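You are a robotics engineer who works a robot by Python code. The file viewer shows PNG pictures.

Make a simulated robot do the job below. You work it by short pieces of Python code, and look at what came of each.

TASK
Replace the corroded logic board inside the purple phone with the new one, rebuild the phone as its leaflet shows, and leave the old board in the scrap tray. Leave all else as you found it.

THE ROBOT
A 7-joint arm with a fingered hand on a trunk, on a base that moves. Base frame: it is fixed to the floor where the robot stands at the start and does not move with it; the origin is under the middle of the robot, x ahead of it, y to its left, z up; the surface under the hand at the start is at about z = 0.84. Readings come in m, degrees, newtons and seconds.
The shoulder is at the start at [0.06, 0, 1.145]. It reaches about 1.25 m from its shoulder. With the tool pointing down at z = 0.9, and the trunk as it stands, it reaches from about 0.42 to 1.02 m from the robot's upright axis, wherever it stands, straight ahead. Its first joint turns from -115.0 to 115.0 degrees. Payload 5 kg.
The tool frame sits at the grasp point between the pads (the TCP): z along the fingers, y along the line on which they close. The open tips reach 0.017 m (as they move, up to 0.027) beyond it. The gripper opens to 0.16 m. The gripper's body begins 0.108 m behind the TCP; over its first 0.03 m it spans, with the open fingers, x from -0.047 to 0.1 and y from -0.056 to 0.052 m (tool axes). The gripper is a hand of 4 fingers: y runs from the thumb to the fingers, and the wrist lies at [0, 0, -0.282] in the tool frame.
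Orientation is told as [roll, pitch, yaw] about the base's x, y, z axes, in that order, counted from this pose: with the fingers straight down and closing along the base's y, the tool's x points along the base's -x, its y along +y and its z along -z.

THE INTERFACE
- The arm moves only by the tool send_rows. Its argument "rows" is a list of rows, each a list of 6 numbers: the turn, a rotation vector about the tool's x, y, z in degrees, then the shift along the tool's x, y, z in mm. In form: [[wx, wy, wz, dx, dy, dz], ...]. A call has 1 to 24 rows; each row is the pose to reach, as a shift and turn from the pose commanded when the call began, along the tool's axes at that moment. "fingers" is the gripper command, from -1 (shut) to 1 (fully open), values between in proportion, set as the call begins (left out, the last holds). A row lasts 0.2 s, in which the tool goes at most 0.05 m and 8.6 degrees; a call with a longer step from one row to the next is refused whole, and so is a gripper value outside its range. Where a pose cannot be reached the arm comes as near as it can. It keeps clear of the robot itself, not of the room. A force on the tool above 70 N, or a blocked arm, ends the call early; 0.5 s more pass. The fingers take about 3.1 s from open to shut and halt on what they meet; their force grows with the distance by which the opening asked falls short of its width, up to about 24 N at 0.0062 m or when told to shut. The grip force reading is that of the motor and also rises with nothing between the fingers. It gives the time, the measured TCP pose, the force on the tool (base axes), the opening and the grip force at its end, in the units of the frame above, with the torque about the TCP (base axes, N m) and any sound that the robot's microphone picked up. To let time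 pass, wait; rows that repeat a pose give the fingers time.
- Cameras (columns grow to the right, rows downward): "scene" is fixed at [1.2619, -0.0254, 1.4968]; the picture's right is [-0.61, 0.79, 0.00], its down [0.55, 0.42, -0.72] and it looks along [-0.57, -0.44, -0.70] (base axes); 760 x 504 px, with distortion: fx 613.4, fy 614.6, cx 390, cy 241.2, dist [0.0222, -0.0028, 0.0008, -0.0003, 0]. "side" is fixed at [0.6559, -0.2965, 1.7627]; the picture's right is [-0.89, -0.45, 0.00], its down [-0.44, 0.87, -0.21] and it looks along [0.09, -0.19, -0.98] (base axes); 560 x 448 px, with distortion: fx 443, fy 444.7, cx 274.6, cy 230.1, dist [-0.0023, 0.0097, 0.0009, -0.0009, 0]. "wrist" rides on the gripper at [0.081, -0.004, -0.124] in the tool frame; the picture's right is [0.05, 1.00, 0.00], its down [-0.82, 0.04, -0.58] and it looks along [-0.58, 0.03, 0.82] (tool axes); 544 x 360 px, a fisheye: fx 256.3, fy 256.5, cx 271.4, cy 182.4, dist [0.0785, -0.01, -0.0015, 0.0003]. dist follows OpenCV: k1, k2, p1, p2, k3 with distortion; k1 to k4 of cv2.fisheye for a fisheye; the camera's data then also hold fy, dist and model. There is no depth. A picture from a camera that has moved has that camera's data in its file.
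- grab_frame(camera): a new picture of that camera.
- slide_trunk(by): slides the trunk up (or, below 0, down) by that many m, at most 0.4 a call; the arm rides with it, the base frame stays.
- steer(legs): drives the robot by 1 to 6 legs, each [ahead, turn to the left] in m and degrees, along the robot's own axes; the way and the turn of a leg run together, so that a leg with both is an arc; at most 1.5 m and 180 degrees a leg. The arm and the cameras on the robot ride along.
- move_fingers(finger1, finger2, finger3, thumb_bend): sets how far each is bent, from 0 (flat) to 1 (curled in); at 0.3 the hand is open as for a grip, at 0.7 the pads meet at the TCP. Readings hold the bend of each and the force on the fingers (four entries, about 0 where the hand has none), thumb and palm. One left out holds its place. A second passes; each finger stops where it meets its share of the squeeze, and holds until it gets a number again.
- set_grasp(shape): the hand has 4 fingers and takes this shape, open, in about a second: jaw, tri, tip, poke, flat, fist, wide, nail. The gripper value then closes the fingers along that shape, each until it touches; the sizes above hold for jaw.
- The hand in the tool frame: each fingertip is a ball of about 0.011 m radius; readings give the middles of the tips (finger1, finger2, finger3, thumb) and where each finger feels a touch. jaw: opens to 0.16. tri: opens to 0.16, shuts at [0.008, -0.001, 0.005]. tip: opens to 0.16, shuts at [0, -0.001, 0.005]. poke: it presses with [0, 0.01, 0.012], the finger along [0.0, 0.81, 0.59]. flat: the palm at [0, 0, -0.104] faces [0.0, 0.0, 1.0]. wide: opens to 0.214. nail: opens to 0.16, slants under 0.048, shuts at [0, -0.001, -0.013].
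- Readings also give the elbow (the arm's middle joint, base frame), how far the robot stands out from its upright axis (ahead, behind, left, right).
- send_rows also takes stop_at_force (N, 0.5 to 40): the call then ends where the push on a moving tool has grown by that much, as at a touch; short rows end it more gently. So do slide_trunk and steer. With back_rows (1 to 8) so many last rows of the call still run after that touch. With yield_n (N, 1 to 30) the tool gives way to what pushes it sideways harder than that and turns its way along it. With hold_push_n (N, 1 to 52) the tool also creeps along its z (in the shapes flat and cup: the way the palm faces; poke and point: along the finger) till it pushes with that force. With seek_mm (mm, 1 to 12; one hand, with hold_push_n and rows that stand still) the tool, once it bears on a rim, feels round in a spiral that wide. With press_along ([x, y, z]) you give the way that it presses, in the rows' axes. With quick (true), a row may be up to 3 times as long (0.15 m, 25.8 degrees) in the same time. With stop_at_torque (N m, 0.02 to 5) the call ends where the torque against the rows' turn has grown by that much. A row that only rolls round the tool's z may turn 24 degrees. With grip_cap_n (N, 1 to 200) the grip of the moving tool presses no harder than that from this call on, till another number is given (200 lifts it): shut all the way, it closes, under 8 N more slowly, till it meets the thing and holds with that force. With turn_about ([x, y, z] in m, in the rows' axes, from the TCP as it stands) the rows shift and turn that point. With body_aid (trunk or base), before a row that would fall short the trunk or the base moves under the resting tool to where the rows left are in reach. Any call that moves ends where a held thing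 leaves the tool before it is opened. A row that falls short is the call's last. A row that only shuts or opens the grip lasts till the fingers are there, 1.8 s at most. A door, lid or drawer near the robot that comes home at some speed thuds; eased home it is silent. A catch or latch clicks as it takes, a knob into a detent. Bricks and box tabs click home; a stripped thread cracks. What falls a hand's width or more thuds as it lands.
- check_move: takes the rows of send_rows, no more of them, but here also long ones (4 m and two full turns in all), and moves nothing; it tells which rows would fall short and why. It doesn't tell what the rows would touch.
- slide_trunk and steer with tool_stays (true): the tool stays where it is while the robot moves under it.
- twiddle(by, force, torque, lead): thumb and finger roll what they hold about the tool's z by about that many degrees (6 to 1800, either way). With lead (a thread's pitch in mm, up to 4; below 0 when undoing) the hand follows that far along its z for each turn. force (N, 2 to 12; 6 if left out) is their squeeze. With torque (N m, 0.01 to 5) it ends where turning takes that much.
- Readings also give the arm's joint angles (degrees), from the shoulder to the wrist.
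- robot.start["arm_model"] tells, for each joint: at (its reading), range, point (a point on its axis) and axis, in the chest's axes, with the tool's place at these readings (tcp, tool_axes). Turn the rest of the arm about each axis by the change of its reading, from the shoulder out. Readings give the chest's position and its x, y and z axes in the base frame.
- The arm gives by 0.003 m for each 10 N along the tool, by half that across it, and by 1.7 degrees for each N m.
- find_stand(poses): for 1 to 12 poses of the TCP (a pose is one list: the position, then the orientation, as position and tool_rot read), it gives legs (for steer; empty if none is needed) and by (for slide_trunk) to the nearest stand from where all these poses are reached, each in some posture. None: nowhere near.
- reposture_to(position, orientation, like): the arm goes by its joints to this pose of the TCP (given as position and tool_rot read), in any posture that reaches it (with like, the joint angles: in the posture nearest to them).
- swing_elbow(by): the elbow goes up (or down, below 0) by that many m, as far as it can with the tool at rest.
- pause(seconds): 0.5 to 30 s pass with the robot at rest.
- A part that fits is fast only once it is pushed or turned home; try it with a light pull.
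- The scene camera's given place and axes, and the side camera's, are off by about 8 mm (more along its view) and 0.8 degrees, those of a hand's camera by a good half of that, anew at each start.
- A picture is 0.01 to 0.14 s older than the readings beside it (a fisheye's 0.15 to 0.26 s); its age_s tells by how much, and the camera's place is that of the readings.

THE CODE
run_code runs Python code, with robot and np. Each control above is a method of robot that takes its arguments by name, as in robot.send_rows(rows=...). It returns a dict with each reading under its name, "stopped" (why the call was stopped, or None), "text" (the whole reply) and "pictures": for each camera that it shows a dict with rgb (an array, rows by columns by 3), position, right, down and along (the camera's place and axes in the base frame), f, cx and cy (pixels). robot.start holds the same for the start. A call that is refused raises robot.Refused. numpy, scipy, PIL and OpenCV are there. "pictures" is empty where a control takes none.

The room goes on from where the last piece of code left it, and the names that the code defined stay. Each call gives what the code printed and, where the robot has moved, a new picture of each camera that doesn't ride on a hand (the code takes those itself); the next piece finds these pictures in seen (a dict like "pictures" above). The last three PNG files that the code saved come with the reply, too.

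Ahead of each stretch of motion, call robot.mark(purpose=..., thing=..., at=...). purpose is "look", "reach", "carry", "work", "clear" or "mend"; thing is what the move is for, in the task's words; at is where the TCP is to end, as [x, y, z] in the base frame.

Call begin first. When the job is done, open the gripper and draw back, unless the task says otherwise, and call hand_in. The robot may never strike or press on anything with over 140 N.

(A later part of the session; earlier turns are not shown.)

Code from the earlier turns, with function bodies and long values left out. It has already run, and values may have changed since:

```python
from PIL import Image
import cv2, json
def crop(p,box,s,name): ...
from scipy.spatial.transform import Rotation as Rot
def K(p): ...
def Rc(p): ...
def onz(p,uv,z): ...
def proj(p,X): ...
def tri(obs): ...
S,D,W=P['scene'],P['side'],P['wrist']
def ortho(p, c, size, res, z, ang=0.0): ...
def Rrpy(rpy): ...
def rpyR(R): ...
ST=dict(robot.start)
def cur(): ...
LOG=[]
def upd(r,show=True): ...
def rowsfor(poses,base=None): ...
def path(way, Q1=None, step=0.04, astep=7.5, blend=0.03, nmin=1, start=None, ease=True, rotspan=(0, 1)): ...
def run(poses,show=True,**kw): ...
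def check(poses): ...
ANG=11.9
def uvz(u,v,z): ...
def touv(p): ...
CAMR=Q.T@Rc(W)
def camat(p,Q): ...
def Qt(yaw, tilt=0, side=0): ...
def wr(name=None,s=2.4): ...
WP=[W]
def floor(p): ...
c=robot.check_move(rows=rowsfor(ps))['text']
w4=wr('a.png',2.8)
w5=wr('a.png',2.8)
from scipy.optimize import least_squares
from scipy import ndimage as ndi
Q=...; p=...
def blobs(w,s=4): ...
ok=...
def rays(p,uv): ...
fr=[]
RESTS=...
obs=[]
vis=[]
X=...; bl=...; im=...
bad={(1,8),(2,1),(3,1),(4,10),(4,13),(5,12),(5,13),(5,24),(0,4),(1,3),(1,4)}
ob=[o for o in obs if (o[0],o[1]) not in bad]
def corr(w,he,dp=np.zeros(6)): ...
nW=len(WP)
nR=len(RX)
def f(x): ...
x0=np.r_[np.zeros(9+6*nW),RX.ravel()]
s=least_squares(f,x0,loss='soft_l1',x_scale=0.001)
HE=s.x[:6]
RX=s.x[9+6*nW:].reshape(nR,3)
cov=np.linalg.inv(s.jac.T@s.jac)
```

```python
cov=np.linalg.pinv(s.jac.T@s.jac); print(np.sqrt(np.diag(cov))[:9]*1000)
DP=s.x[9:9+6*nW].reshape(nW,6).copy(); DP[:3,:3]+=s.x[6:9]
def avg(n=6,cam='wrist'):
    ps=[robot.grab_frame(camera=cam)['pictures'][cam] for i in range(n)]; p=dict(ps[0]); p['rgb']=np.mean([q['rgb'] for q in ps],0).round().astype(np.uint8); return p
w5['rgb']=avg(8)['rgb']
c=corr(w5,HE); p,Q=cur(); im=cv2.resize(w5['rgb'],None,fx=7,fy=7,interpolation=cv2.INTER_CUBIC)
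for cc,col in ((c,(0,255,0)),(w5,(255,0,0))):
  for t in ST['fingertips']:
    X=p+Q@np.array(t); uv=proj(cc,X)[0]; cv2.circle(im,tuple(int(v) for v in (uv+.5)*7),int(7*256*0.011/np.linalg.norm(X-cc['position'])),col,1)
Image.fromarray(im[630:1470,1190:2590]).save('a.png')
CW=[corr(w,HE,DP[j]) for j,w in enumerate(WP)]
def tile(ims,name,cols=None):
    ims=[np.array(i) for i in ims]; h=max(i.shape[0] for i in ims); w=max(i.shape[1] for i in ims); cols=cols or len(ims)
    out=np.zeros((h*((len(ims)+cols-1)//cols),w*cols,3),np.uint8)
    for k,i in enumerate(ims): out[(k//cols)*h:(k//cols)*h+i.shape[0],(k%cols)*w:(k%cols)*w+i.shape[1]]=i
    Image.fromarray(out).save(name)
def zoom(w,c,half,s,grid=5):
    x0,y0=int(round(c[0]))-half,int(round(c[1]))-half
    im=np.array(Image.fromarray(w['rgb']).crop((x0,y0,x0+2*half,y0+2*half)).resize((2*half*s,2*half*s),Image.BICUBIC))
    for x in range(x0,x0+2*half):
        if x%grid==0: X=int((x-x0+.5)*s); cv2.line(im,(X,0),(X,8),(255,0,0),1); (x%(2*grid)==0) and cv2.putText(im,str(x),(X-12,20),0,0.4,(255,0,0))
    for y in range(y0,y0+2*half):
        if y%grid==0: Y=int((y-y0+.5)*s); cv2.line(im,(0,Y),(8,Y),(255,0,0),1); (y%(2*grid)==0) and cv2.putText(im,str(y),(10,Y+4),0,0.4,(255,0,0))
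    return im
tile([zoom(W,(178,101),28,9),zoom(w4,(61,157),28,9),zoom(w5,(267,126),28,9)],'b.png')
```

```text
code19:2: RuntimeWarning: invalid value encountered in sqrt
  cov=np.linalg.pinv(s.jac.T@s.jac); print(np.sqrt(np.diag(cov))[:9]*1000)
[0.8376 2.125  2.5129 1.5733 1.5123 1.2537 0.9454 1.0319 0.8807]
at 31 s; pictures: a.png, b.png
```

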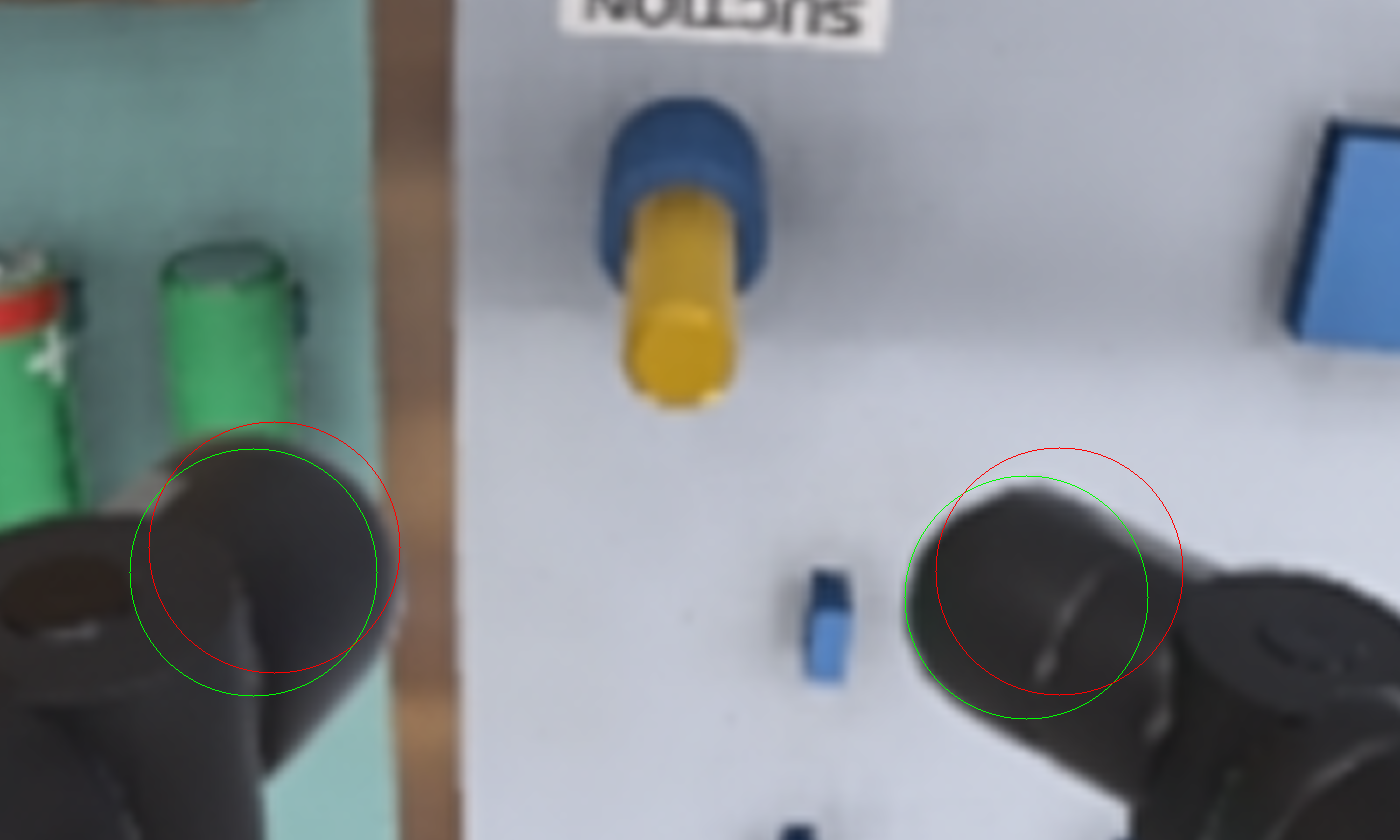

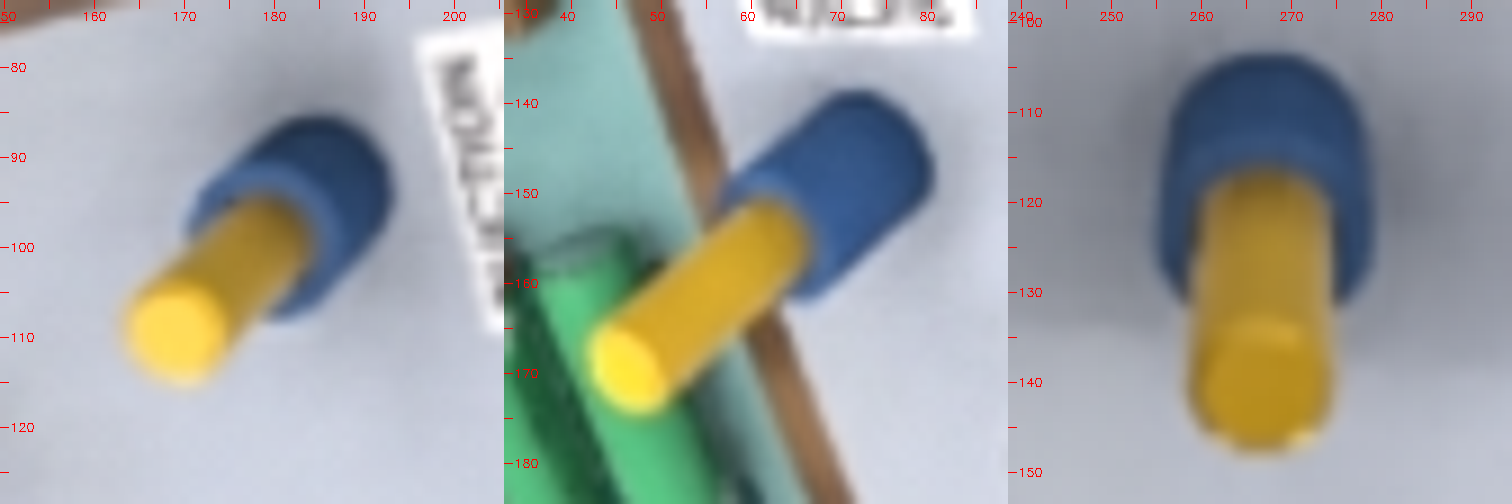

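```python
LT,res=tri([(CW[0],(169,109.7)),(CW[4],(46.7,169.5)),(corr(w5,HE,DP[5]),(266.5,140.3))]); print('top',touv(LT),res)
LH,res=tri([(CW[0],(178.5,99.3)),(CW[4],(61.9,155)),(corr(w5,HE,DP[5]),(267,123.5))]); print('holder',touv(LH),res)
print('w5 only',touv(onz(corr(w5,HE),[266.5,140.3],LT[2])))
tile([zoom(W,(262,228),22,11),zoom(w4,(215,108),28,9),zoom(w5,(485,92),28,9)],'a.png')
def top(w,u,v,z,size=(0.2,0.11),res=0.00015,grid=0.01):
    im=ortho(w,uvz(u,v,0),size,res,z,ANG+180); h,wd=im.shape[:2]
    if grid:
      for a in np.arange(np.ceil((u-size[0]/2)/grid)*grid,u+size[0]/2,grid):
        x=int(wd/2-(a-u)/res); cv2.line(im,(x,0),(x,10),(255,0,0),1); cv2.line(im,(x,h-10),(x,h),(255,0,0),1); cv2.putText(im,'%d'%round(a*1000),(x-13,22),0,0.42,(255,0,0))
      for a in np.arange(np.ceil((v-size[1]/2)/grid)*grid,v+size[1]/2,grid):
        y=int(h/2-(a-v)/res); cv2.line(im,(0,y),(10,y),(255,0,0),1); cv2.line(im,(wd-10,y),(wd,y),(255,0,0),1); cv2.putText(im,'%d'%round(a*1000),(12,y+4),0,0.42,(255,0,0))
    return im
Image.fromarray(top(CW[4],0.6,0.565,0.874,(0.22,0.12))).save('b.png')
```

```text
top [0.3357 0.6377 0.9007] [array([-0. , -0.3]), array([-0.1,  0.1]), array([0.4, 0. ])]
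holder [0.335  0.6371 0.8675] [array([0.2, 0.2]), array([0.1, 0.1]), array([-0.4,  0.1])]
w5 only [[0.3355 0.6384 0.9007]]
at 31 s; pictures: a.png, b.png
```

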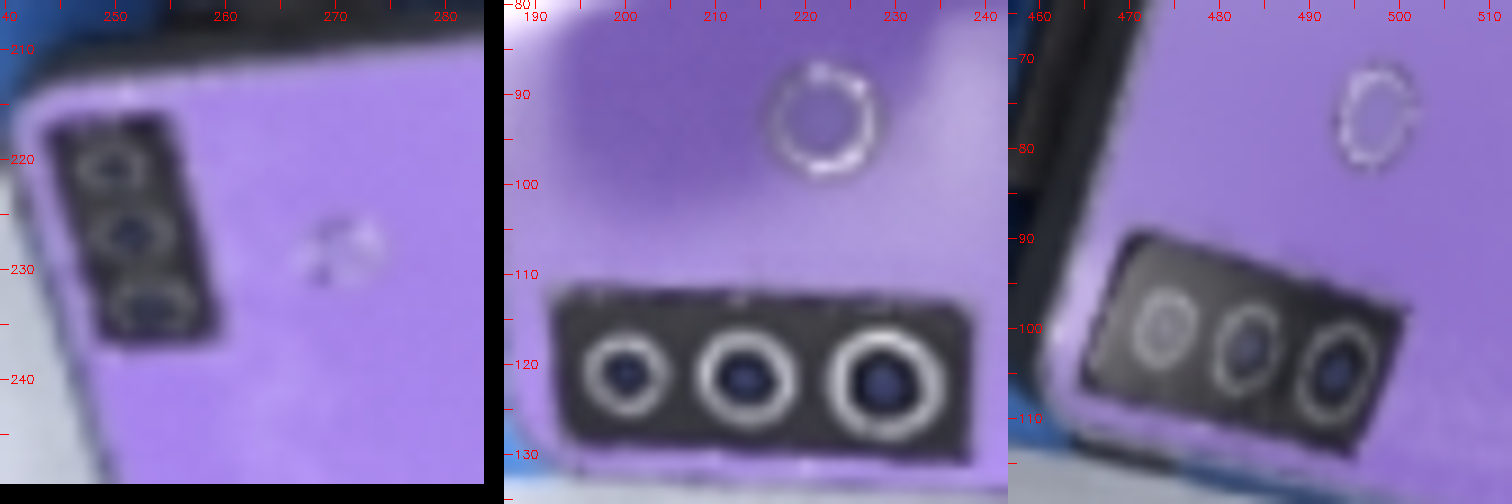

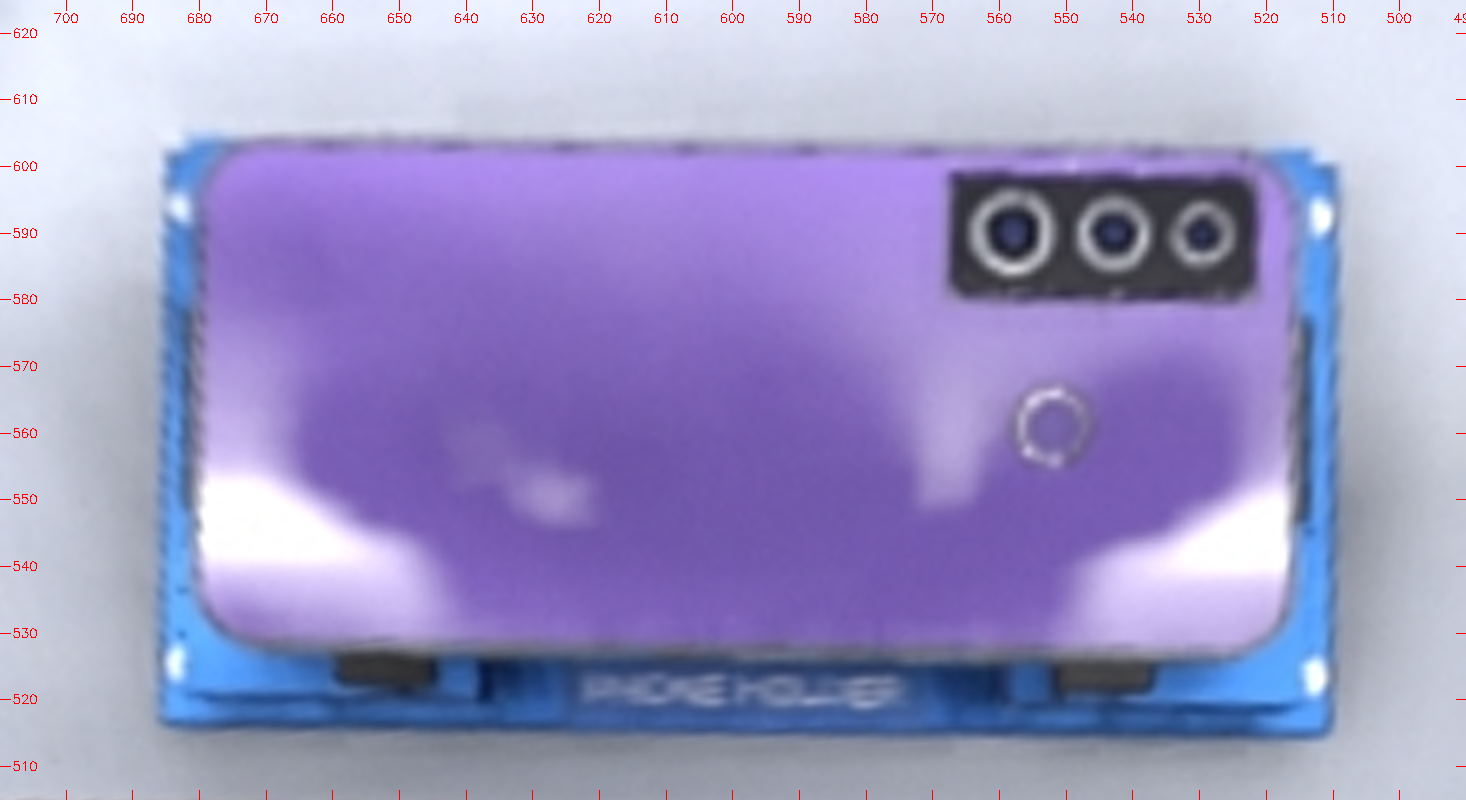

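```python
for o in [[(0,(249.6,220.7)),(4,(200.3,121.2)),(5,(473.9,99.9))],[(0,(251.3,226.8)),(4,(213.4,121.6)),(5,(483,102.1))],[(0,(253.2,233.6)),(4,(228.8,122.2)),(5,(493,104.8))],[(0,(270.7,228.6)),(4,(222,92.8)),(5,(497.4,76.6))]]:
    X,res=tri([(CW[j],uv) for j,uv in o]); print(touv(X),res)
for idx in ([17,18,19,20,21],[22,23,24,25,26],[8,9,11,12],[3,4,5]):
    t=touv(RX[idx]); print(np.degrees(np.arctan(np.polyfit(t[:,0],t[:,1],1)[0])))
Image.fromarray(np.vstack([top(CW[4],0.6,0.68,0.850,(0.6,0.36),0.0004,0.02)])).save('a.png')
Image.fromarray(np.vstack([top(CW[3],0.78,0.66,0.850,(0.32,0.32),0.0003,0.02)])).save('b.png')
```

```text
[0.5302 0.5891 0.8757] [array([0.1, 0.1]), array([-0. , -0.1]), array([-0.1,  0.2])]
[0.5432 0.5891 0.8758] [array([ 0.1, -0. ]), array([-0. , -0.1]), array([-0. ,  0.3])]
[0.5583 0.5891 0.8759] [array([ 0.1, -0.1]), array([-0. , -0.1]), array([0.1, 0.2])]
[0.5522 0.5605 0.8749] [array([-0.2, -0.1]), array([ 0. , -0.1]), array([ 0.2, -0.1])]
0.675764847273774
0.37350665344803846
0.5717474106902287
0.29120155007285464
at 31 s; pictures: a.png, b.png
```

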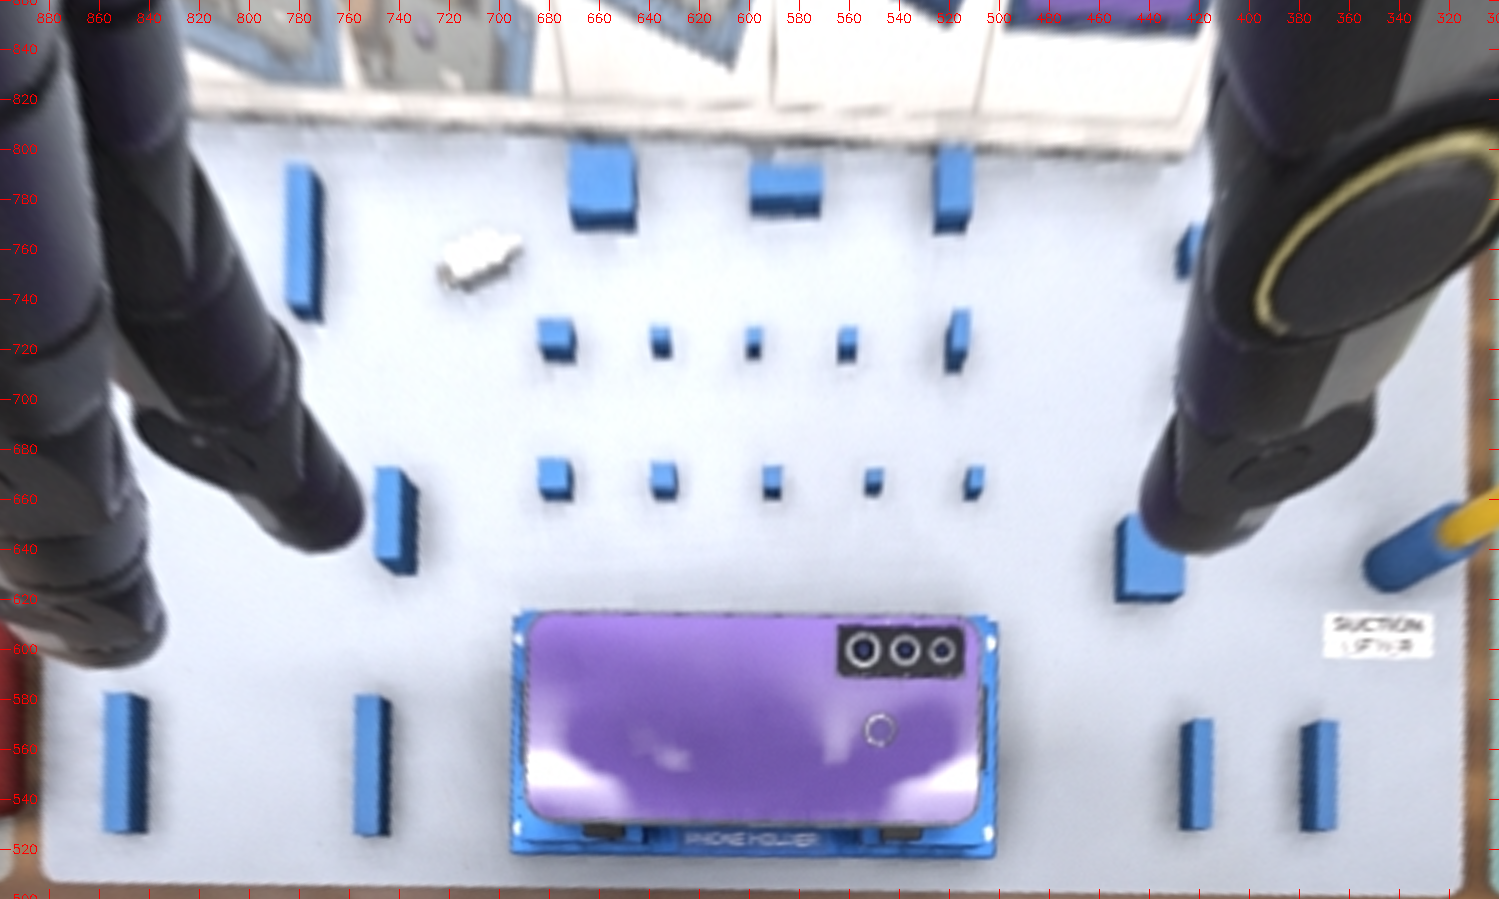

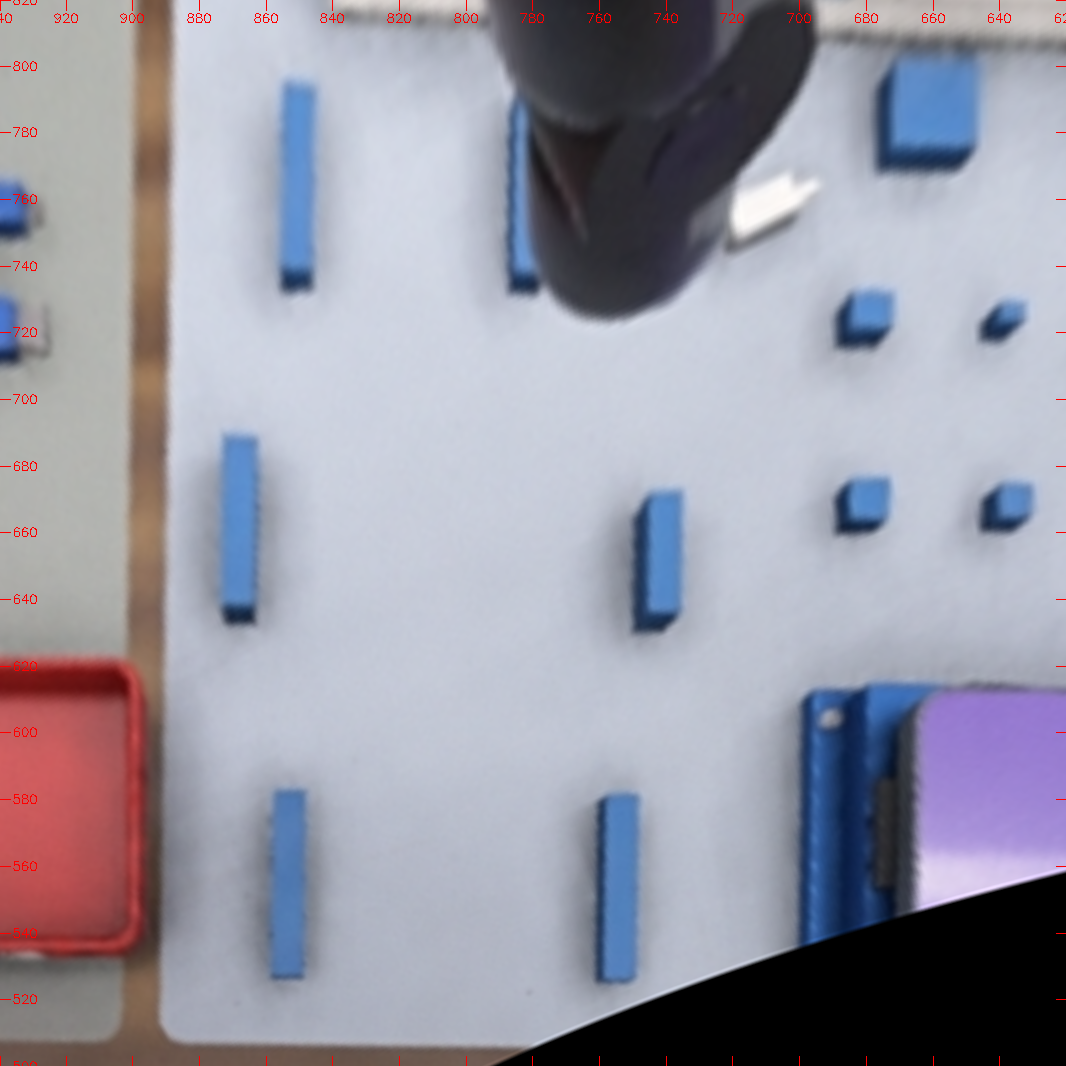

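```python
ANG=11.45; QW=Qt(ANG-90)
def look(n=6):
    p=avg(n); p['tcp']=cur(); p['raw']={k:p[k] for k in ('position','right','down','along')}; c=corr(p,HE); WP.append(c); return c
LG=np.array([*(0.6*LT+0.4*LH)[:2],0.892])
robot.mark(purpose='reach',thing='suction lifter',at=list(LG))
run(path([LG+[0,0,0.03],LG],QW,step=0.02),fingers=-0.68)
print(ST['fingertips'],touv(ST['position']),touv(LG))
w6=look(); p,Q=cur()
im=zoom(w6,(266,160),60,10); 
for t in [ST['fingertips'][1],ST['fingertips'][3],[0,0,0.005],[0,0,-0.0087]]:
    uv=proj(w6,p+Q@np.array(t))[0]; cv2.circle(im,(int((uv[0]-206+.5)*10),int((uv[1]-100+.5)*10)),4,(0,255,0),-1)
Image.fromarray(im).save('a.png')
```

```text
t 33.2 pos [0.4594, -0.5557, 0.8905] rot [0.1, 0.1, -78.8] F [-0.1, 0.0, -0.4] T [0.02, -0.05, 0.02] w 0.0246 ff 0.0 stop None
   >> joints allow a turn about the tool's z of: [350.0, -50.0]
   >> stops so far: 1
[[0.03, 0.1201, -0.0096], [0.0007, 0.023, 0.0057], [-0.0296, 0.1194, -0.0099], [0.0, -0.0253, 0.0033]] [0.3399 0.6358 0.8905] [0.3404 0.6348 0.892 ]
at 33 s; pictures: scene, side, a.png
```

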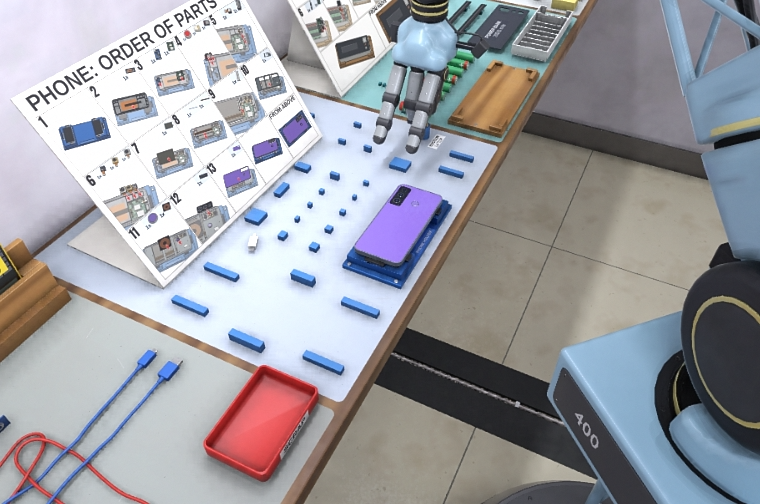

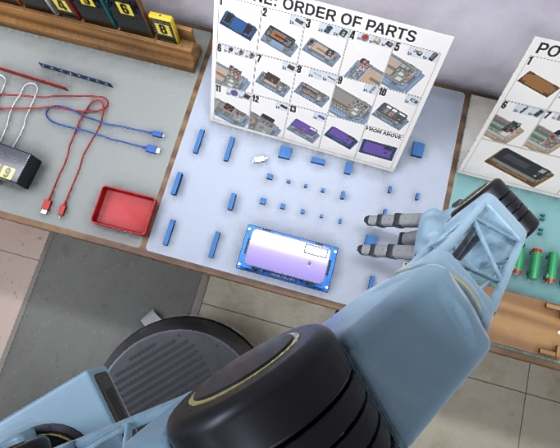

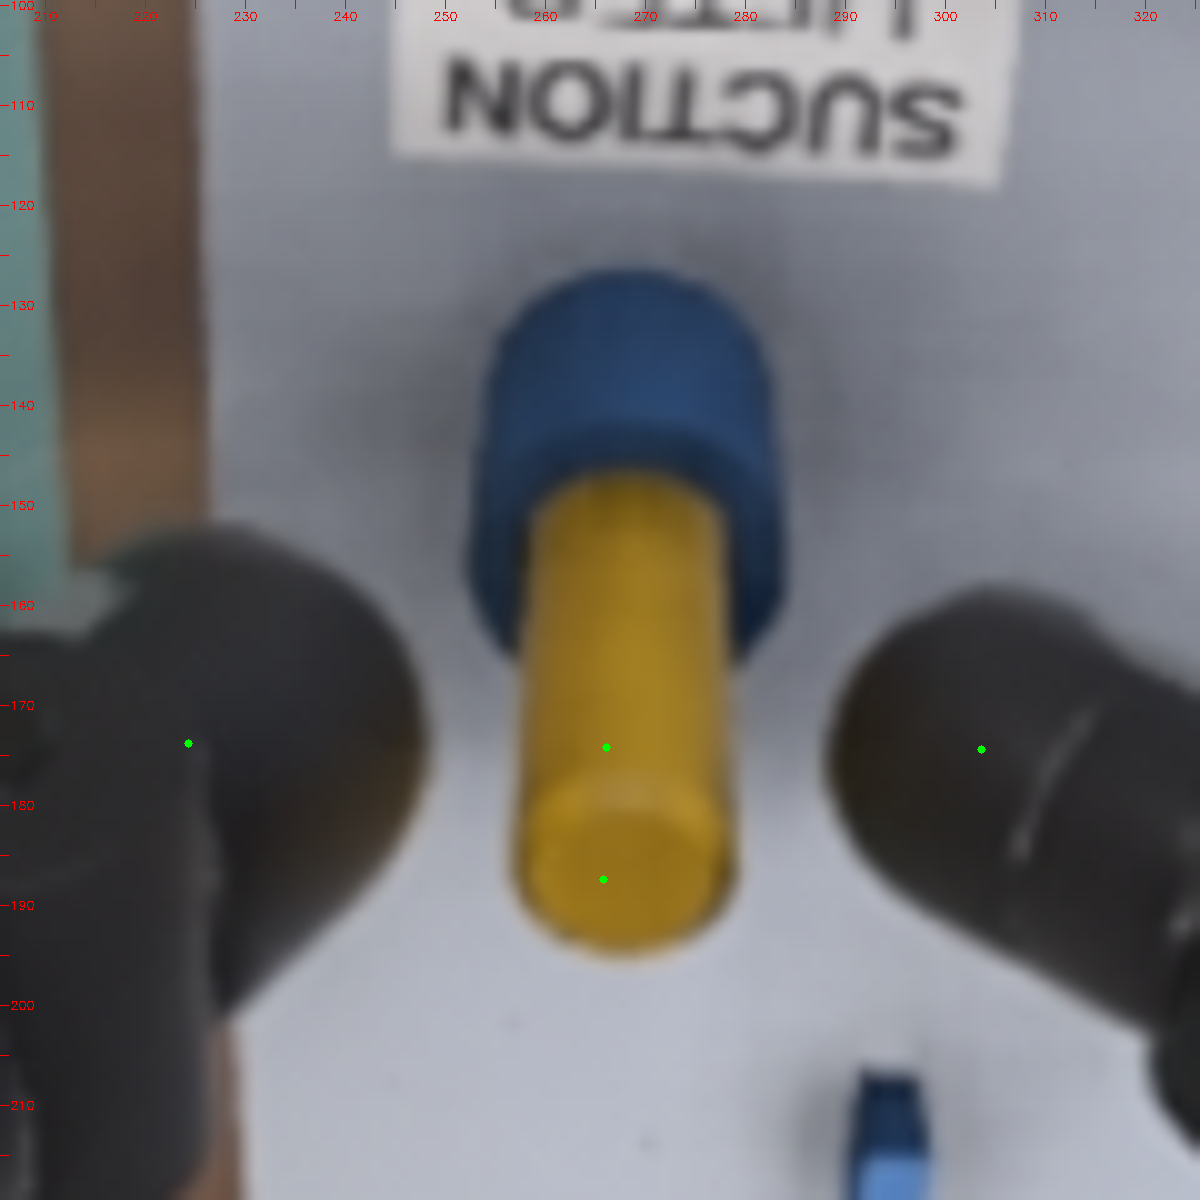

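```python
upd(robot.send_rows(rows=[[0,0,0,1.1,0,0]]*6,fingers=-1))
print(ST['fingertips'],ST['finger forces'],touv(ST['position']))
w7=look(); LG2=cur()
ok=ST['width']>0.006
if ok:
    robot.mark(purpose='carry',thing='suction lifter',at=list(uvz(0.603,0.560,0.93)))
    upd(robot.send_rows(rows=[[0,0,0,0,0,-d] for d in (4,12,22,32,40,45)]))
    print(ST['fingertips'],ST['finger forces'])
w8=look()
tile([zoom(w7,(266,150),60,6),zoom(w8,(266,150),60,6)],'a.png')
```

```text
t 34.8 pos [0.4596, -0.5543, 0.8927] rot [0.2, 0.1, -78.9] F [0.4, 0.1, 0.2] T [-0.02, -0.03, -0.03] w 0.0112 ff 24.2 stop None
   >> mean force: [-0.01, 0.16, -0.01]
   >> touch: [-, [-0.0001, 0.0072, 0.0058], -, [-0.0007, -0.0057, 0.0034]]
   >> joints allow a turn about the tool's z of: [350.0, -50.0]
   >> stops so far: 1
[[0.0292, 0.1049, 0.0008], [-0.0001, 0.0138, 0.005], [-0.0302, 0.1052, -0.0003], [0.0006, -0.0148, 0.0035]] [0.0, 20.6, 0.1, 0.0, 20.3, 0.1] [0.3404 0.6345 0.8927]
t 36.4 pos [0.4584, -0.5545, 0.9359] rot [0.1, 0.1, -78.9] F [-1.1, -0.2, 1.0] T [0.01, -0.01, 0.0] w 0.0112 ff 23.5 stop None
   >> touch: [-, [0.0003, 0.0071, 0.0048], -, [0.0, -0.0062, 0.003]]
   >> joints allow a turn about the tool's z of: [350.0, -50.0]
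   >> stops so far: 1
[[0.0305, 0.1031, 0.0002], [-0.0001, 0.0138, 0.005], [-0.0298, 0.1031, 0.0014], [0.0006, -0.0148, 0.0035]] [0.0, 20.5, 0.1, 0.0, 20.5, 0.1]
at 36 s; pictures: scene, side, a.png
```

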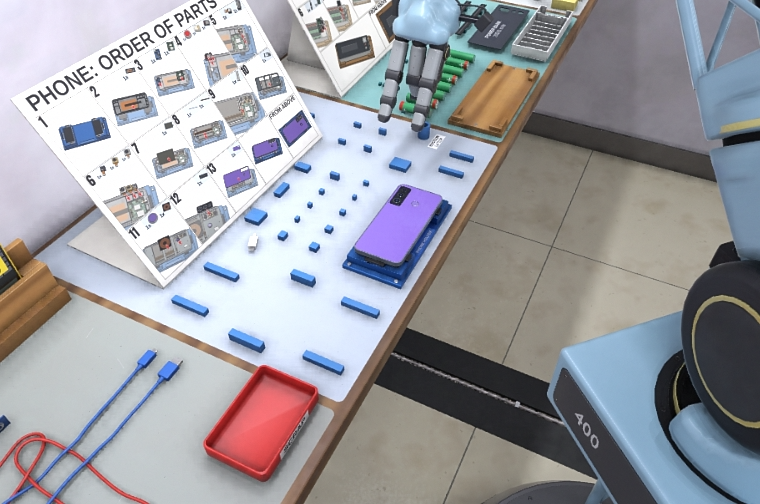

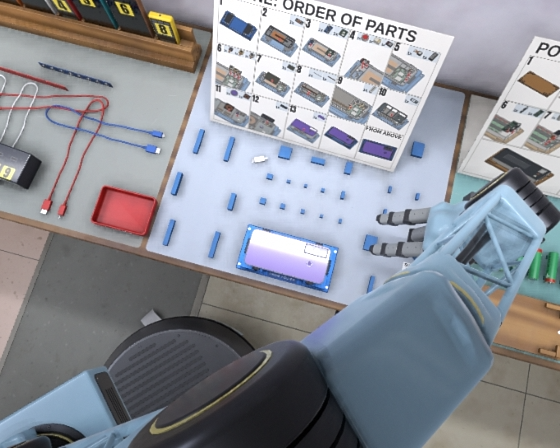

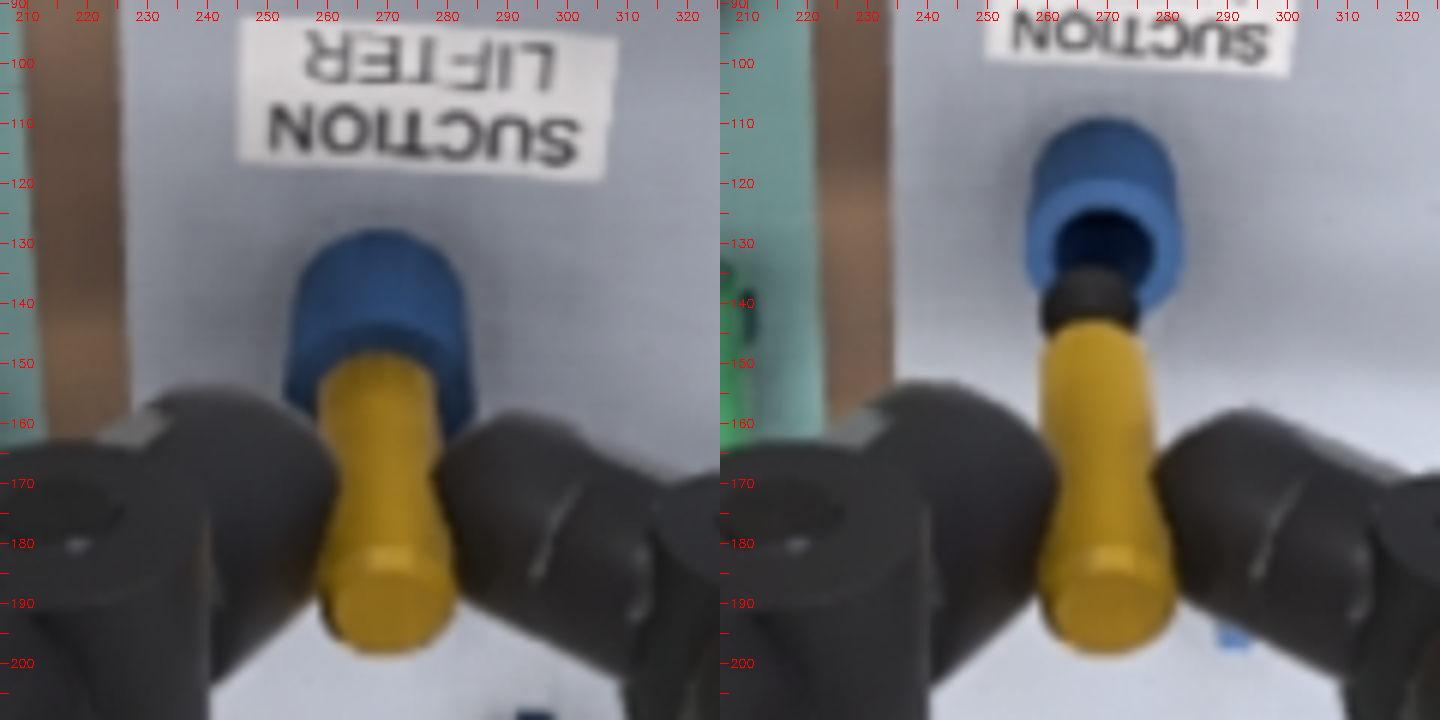

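```python
# nominal camera in the tool frame, averaged over all pictures
Ts=[];Rs=[]
for w in WP:
    p,Q=w['tcp']; raw=w.get('raw',w); Ts.append(Q.T@(raw['position']-p)); Rs.append(Q.T@Rc(raw))
print(np.array(Ts)); 
NT=np.array([0.081,-0.004,-0.124]); NT=np.median(Ts,0); NR=Rot.from_matrix(Rs).mean().as_matrix(); print(NT)
CT=NT+NR@HE[:3]; CR=NR@Rot.from_rotvec(HE[3:]).as_matrix(); print(CT,CR)
TC=dict(W); TC['position']=CT; TC['right'],TC['down'],TC['along']=CR.T   # camera in tool frame
def camat(p,Q,w=None):
    c=dict(W if w is None else w); c['position']=p+Q@CT; c['right'],c['down'],c['along']=(Q@CR).T; return c
for n,uv in dict(top=(270,190.5),cup=(267.3,141.7)).items():
    d=rays(TC,uv)[0]; print(n,CT+d*(-CT[0]/d[0]))
print('top at z',onz(TC,(270,190.5),-0.009),'cup',onz(TC,(267.3,141.7),0.048))
def circ(c,ax,r,n=60):
    ax=np.asarray(ax,float)/np.linalg.norm(ax); a=np.cross(ax,[1,0,0] if abs(ax[0])<.9 else [0,1,0]); a/=np.linalg.norm(a); b=np.cross(ax,a)
    t=np.linspace(0,2*np.pi,n); return np.asarray(c)+r*(np.outer(np.cos(t),a)+np.outer(np.sin(t),b))
def drawz(im,cam,X,c,half,s,col=(0,255,0)):
    uv=(proj(cam,X)-[round(c[0])-half,round(c[1])-half]+.5)*s; cv2.polylines(im,[np.round(uv).astype(np.int32)],False,col,1)
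A=onz(TC,(270,190.5),-0.009)[0]; B=onz(TC,(267.3,141.7),0.048)[0]; ax=(B-A)/np.linalg.norm(B-A); print(ax,np.degrees(ax[:2]))
im=zoom(w8,(268,165),42,13)
for k in (0.0,0.003,0.045,0.057): drawz(im,TC,circ(A+ax*k,ax,0.006),(268,165),42,13)
Image.fromarray(im).save('a.png')
```

```text
[[ 0.081  -0.0037 -0.125 ]
 [ 0.0814 -0.0038 -0.1245]
 [ 0.0827 -0.0058 -0.1265]
 [ 0.0817 -0.0047 -0.1241]
 [ 0.0819 -0.0048 -0.1245]
 [ 0.082  -0.004  -0.1246]
 [ 0.0825 -0.0038 -0.1246]
 [ 0.0812 -0.0049 -0.1236]
 [ 0.081  -0.0046 -0.1241]]
[ 0.0817 -0.0046 -0.1245]
[ 0.0846 -0.003  -0.1255] [[ 0.0575 -0.8172 -0.5735]
 [ 0.9983  0.046   0.0345]
 [-0.0018 -0.5746  0.8185]]
top [ 0.      0.0013 -0.0126]
cup [ 0.     -0.0009  0.0479]
top at z [[-0.0027  0.0015 -0.009 ]] cup [[-0.0001 -0.0009  0.048 ]]
[ 0.0467 -0.0407  0.9981] [ 2.677  -2.3344]
at 36 s; pictures: a.png
```

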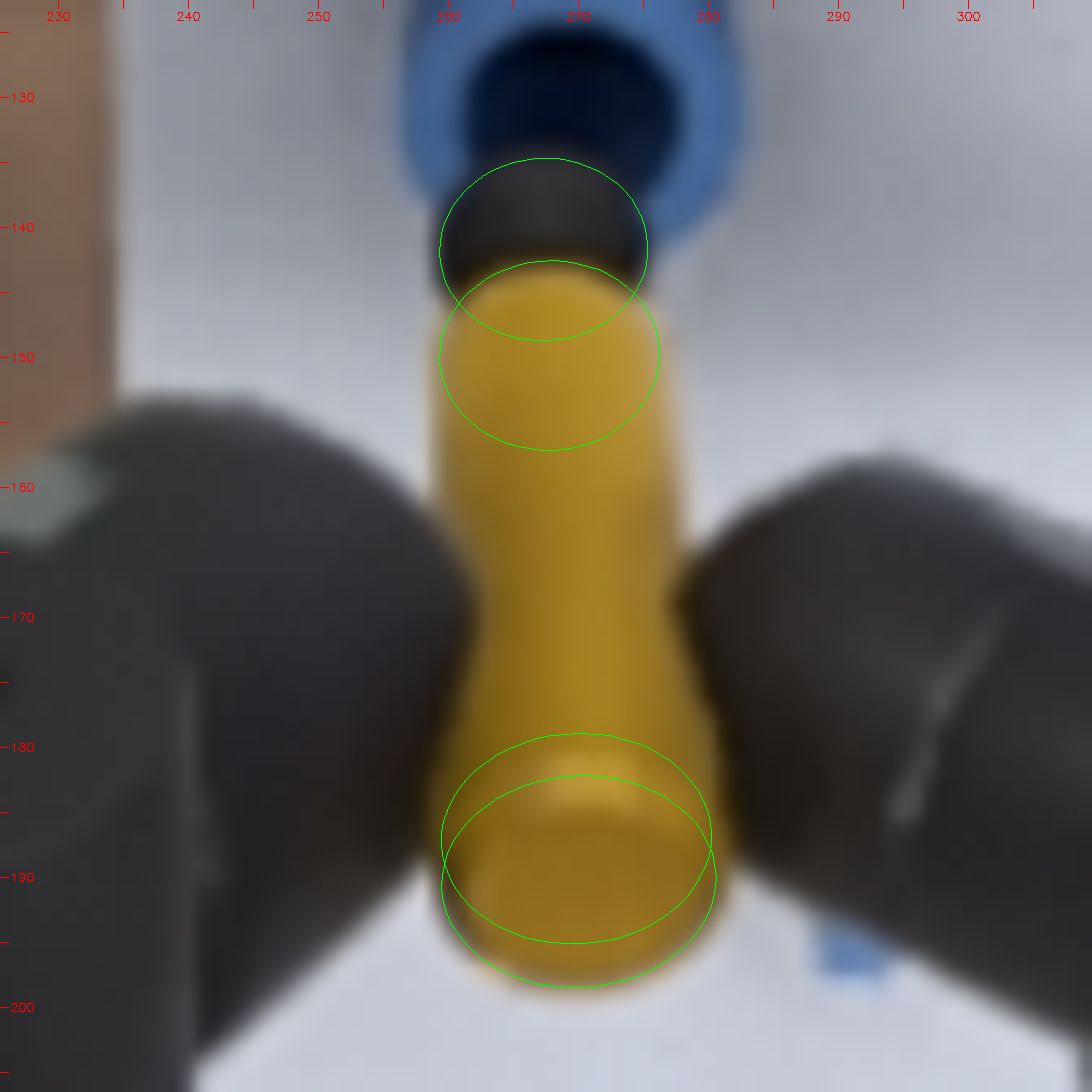

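```python
CUP=np.array([0,-0.0009,0.048]); AX=np.array([0.028,-0.042,1.]); AX/=np.linalg.norm(AX)
def align(a,b):
    v=np.cross(a,b); s=np.linalg.norm(v); return Rot.from_rotvec(v/max(s,1e-12)*np.arctan2(s,a@b)).as_matrix()
QL=QW@align(AX,np.array([0,0,1.])); print(rpyR(QL),QL@AX)
def meas(): return np.array(ST['position'],float),Rrpy(ST['tool_rot'])
# commanded pose: averaged from the last three readings
_p=[np.array(LOG[-3]['position'])+QW@[0.0011,0,-0.045],np.array(LOG[-2]['position'])+QW@[0,0,-0.045],np.array(LOG[-1]['position'])]
CMD=[np.mean(_p,0),Rrpy([0.1,0.1,-78.85])]; print(np.array(_p))
def cur(): return CMD[0].copy(),CMD[1].copy()
def upd(r,show=True):
    for k in r:
        if k!='pictures': ST[k]=r[k]
    LOG.append({k:v for k,v in r.items() if k!='pictures'})
    if show:
        p,Q=meas(); F=touv(np.array(r['force']))
        print('t',r.get('clock'),'cup',np.round(touv(p+Q@CUP)*1000,1),'rot',r.get('tool_rot'),'Fuv',np.round(F,1),'T',r.get('ft_torque'),'w',r.get('width'),'stop',r.get('stopped'))
        known=('clock','position','tool_rot','force','ft_torque','width','finger_force','shape','bend','finger forces','fingertips','joint angles','elbow','trunk travel','robot x','stands out','chest ','at ','joints allow','stops so far','touch')
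        for l in r['text'].split('\n'):
            if l and not l.startswith(known): print('   >>',l)
    return r
def run(poses,show=True,gain=0.25,**kw):
    for i in range(0,len(poses),24):
        ch=poses[i:i+24]
        r=upd(robot.send_rows(rows=rowsfor(ch,cur()),**kw),show); pm,Qm=meas()
        F=np.array(r.get('mean force',r['force']) or r['force'],float); a=Qm[:,2]; Fa=(F@a)*a
        pe=pm-(Fa*0.0003+(F-Fa)*0.00015)*(np.linalg.norm(F)>1.5)
        if r['stopped'] or 'out of reach' in r['text']:
            CMD[:]=[pm if 'now the measured' in r['text'] else pe,Qm]; break
        p,Q=ch[-1]; e=pe-p; pn=p+gain*e
        if 'hold_push_n' in kw:
            d=Q@np.array(kw.get('press_along',[0,0,1.])); pn=pn+(1-gain)*(e@d)*d
        if 'yield_n' in kw: pn=pe; Q=Qm
        CMD[:]=[pn,Rot.from_rotvec(gain*Rot.from_matrix(Qm@Q.T).as_rotvec()).as_matrix()@Q]
    return r
def tcp(u,v,z,Q=None): return uvz(u,v,z)-(QL if Q is None else Q)@CUP
def cupnow(): p,Q=cur(); return touv(p+Q@CUP)
PH=(0.6024,0.560)
t=tcp(*PH,0.882)
robot.mark(purpose='reach',thing='back cover of the purple phone',at=list(tcp(*PH,0.875)))
run(path([tcp(0.37,0.625,0.905),tcp(PH[0]-0.01,PH[1],0.905),t],QL,step=0.04))
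w9=look(); crop(w9,(0,0,544,360),2.5,'a.png'); print(ST['touch'],cupnow())
```

```text
[  2.405   -1.6025 -78.5836] [ 0. -0. -1.]
[[ 0.4592 -0.5546  0.9355]
 [ 0.4596 -0.5543  0.9377]
 [ 0.4584 -0.5545  0.9359]]
t 39.4 cup [603.4 558.4 881.5] rot [2.6, -1.7, -78.3] Fuv [ 0.4 -0.4  0.5] T [-0.01, 0.03, 0.0] w 0.0112 stop None
[None, [-0.0005, 0.0071, 0.0055], None, [-0.0007, -0.0059, 0.0035]] [0.6026 0.5596 0.8819]
at 39 s; pictures: scene, side, a.png
```

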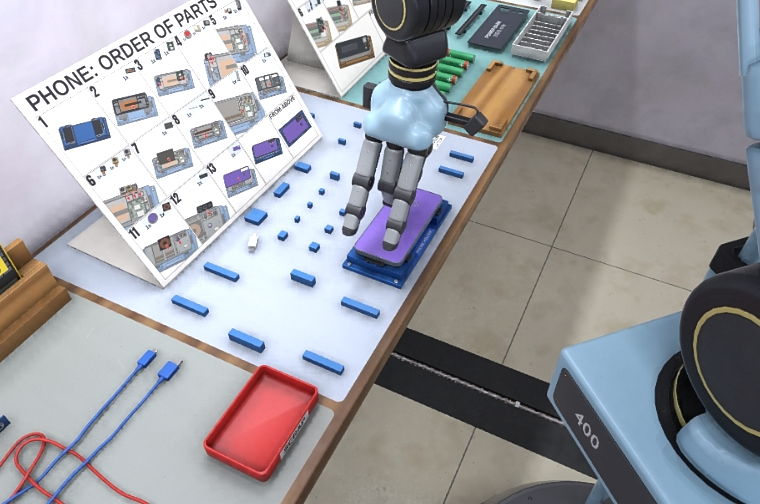

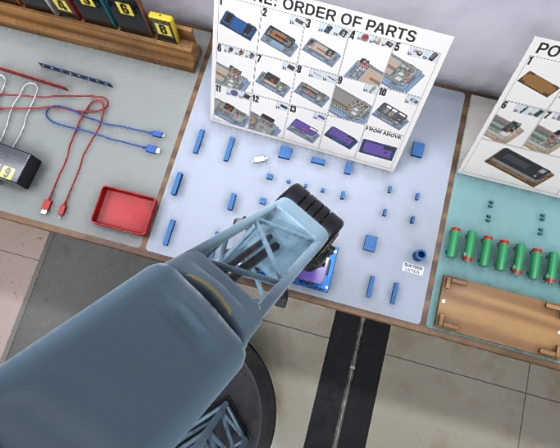

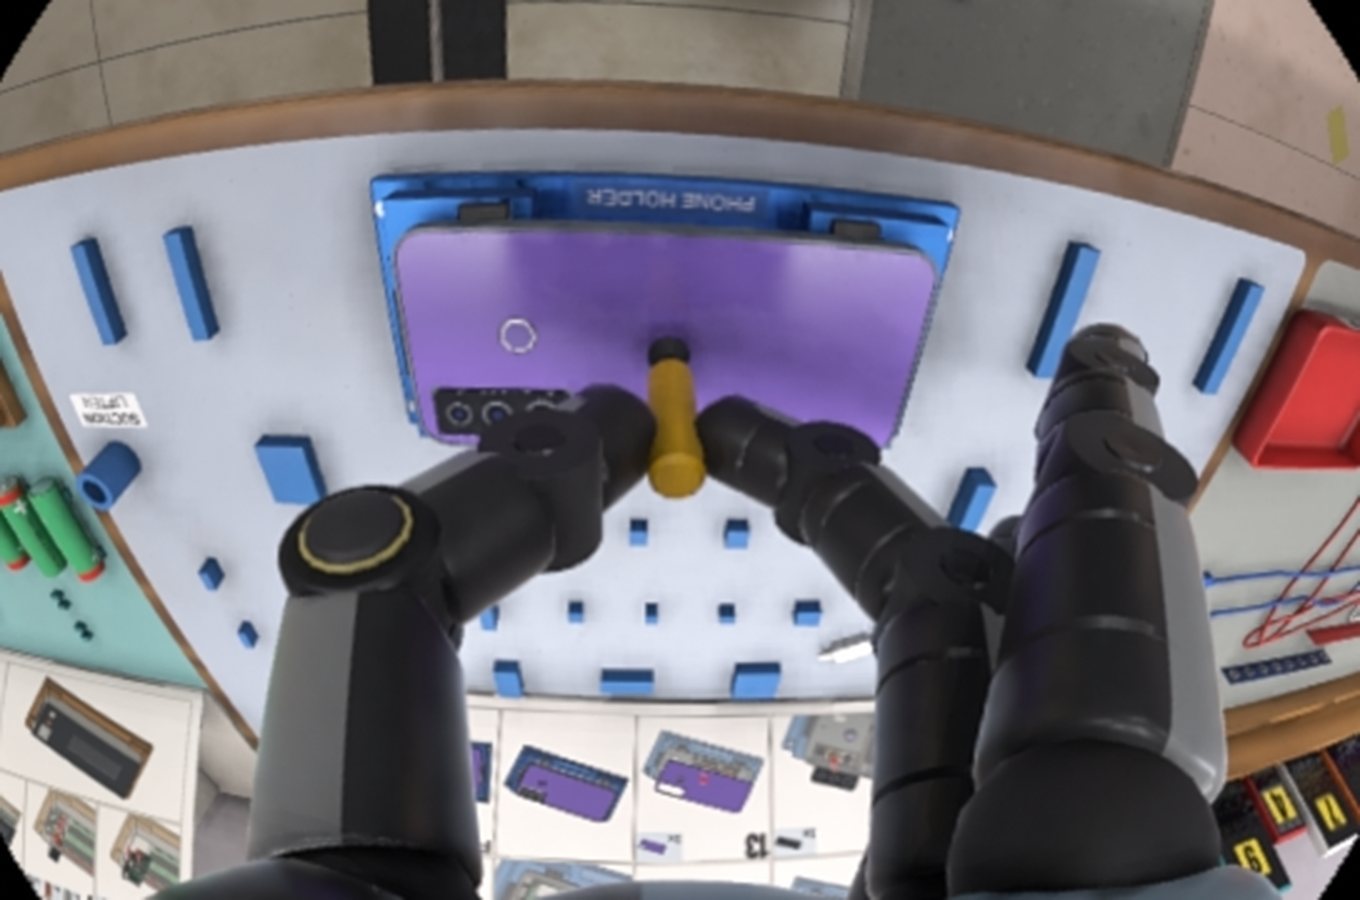

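```python
def zrows(zs,uv=None,Q=None):
    c=cupnow(); uv=c[:2] if uv is None else uv
    return [(tcp(uv[0],uv[1],z,Q),QL if Q is None else Q) for z in zs]
robot.mark(purpose='work',thing='back cover of the purple phone',at=list(tcp(*PH,0.874)))
r=run(zrows([0.880,0.878]+list(np.arange(0.877,0.8685,-0.001)),PH),stop_at_force=4)
print(r['text']); print(cupnow())
w10=look(); tile([zoom(w9,(266,140),60,6),zoom(w10,(266,140),60,6)],'a.png')
```

```text
t 41.4 cup [603.6 559.1 875.9] rot [2.6, -1.7, -78.3] Fuv [-0.3  0.   0.1] T [0.04, -0.02, 0.02] w 0.0113 stop stopped in row 7: the force on the tool changed by as much as was asked; the commanded pose now lies on the row's line, as far along as the tool got
   >> stopped in row 7: the force on the tool changed by as much as was asked; the commanded pose now lies on the row's line, as far along as the tool got
clock: 41.4
position: [0.701, -0.427, 0.9239]
tool_rot: [2.6, -1.7, -78.3]
force: [-0.3, -0.1, 0.1]
ft_torque: [0.04, -0.02, 0.02]
width: 0.0113
finger_force: 23.6
shape: tip
bend: [0.18, 0.69, 0.18, 0.68]
finger forces: [0.0, 21.3, 0.0, 0.0, 21.4, 0.0]
fingertips: [[0.03, 0.1032, 0.0018], [-0.0001, 0.0138, 0.005], [-0.0307, 0.1027, 0.0017], [0.0006, -0.0148, 0.0035]]
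touch: [-, [-0.0009, 0.0074, 0.0047], -, [-0.0009, -0.0058, 0.0033]]
joint angles: [90.7, 24.6, 15.0, 125.9, -6.2, 30.1, -116.0]
elbow: [0.7401, -0.1501, 1.58]
joints allow a turn about the tool's z of: [350.0, -80.0]
trunk travel left (down, up): [-0.5, 0.49]
robot x, y, heading: [0.8174, 0.0932, -32.6]
stands out: [0.31, 0.31, 0.35, 0.568]
chest position: [0.8129, 0.0888, 1.1453]
chest axes: [[0.8418, -0.5398, 0.0003], [0.5398, 0.8418, 0.0034], [-0.0021, -0.0027, 1.0]]
stops so far: 1
stopped in row 7: the force on the tool changed by as much as was asked; the commanded pose now lies on the row's line, as far along as the tool got
[0.6036 0.5591 0.8759]
at 41 s; pictures: scene, side, a.png
```

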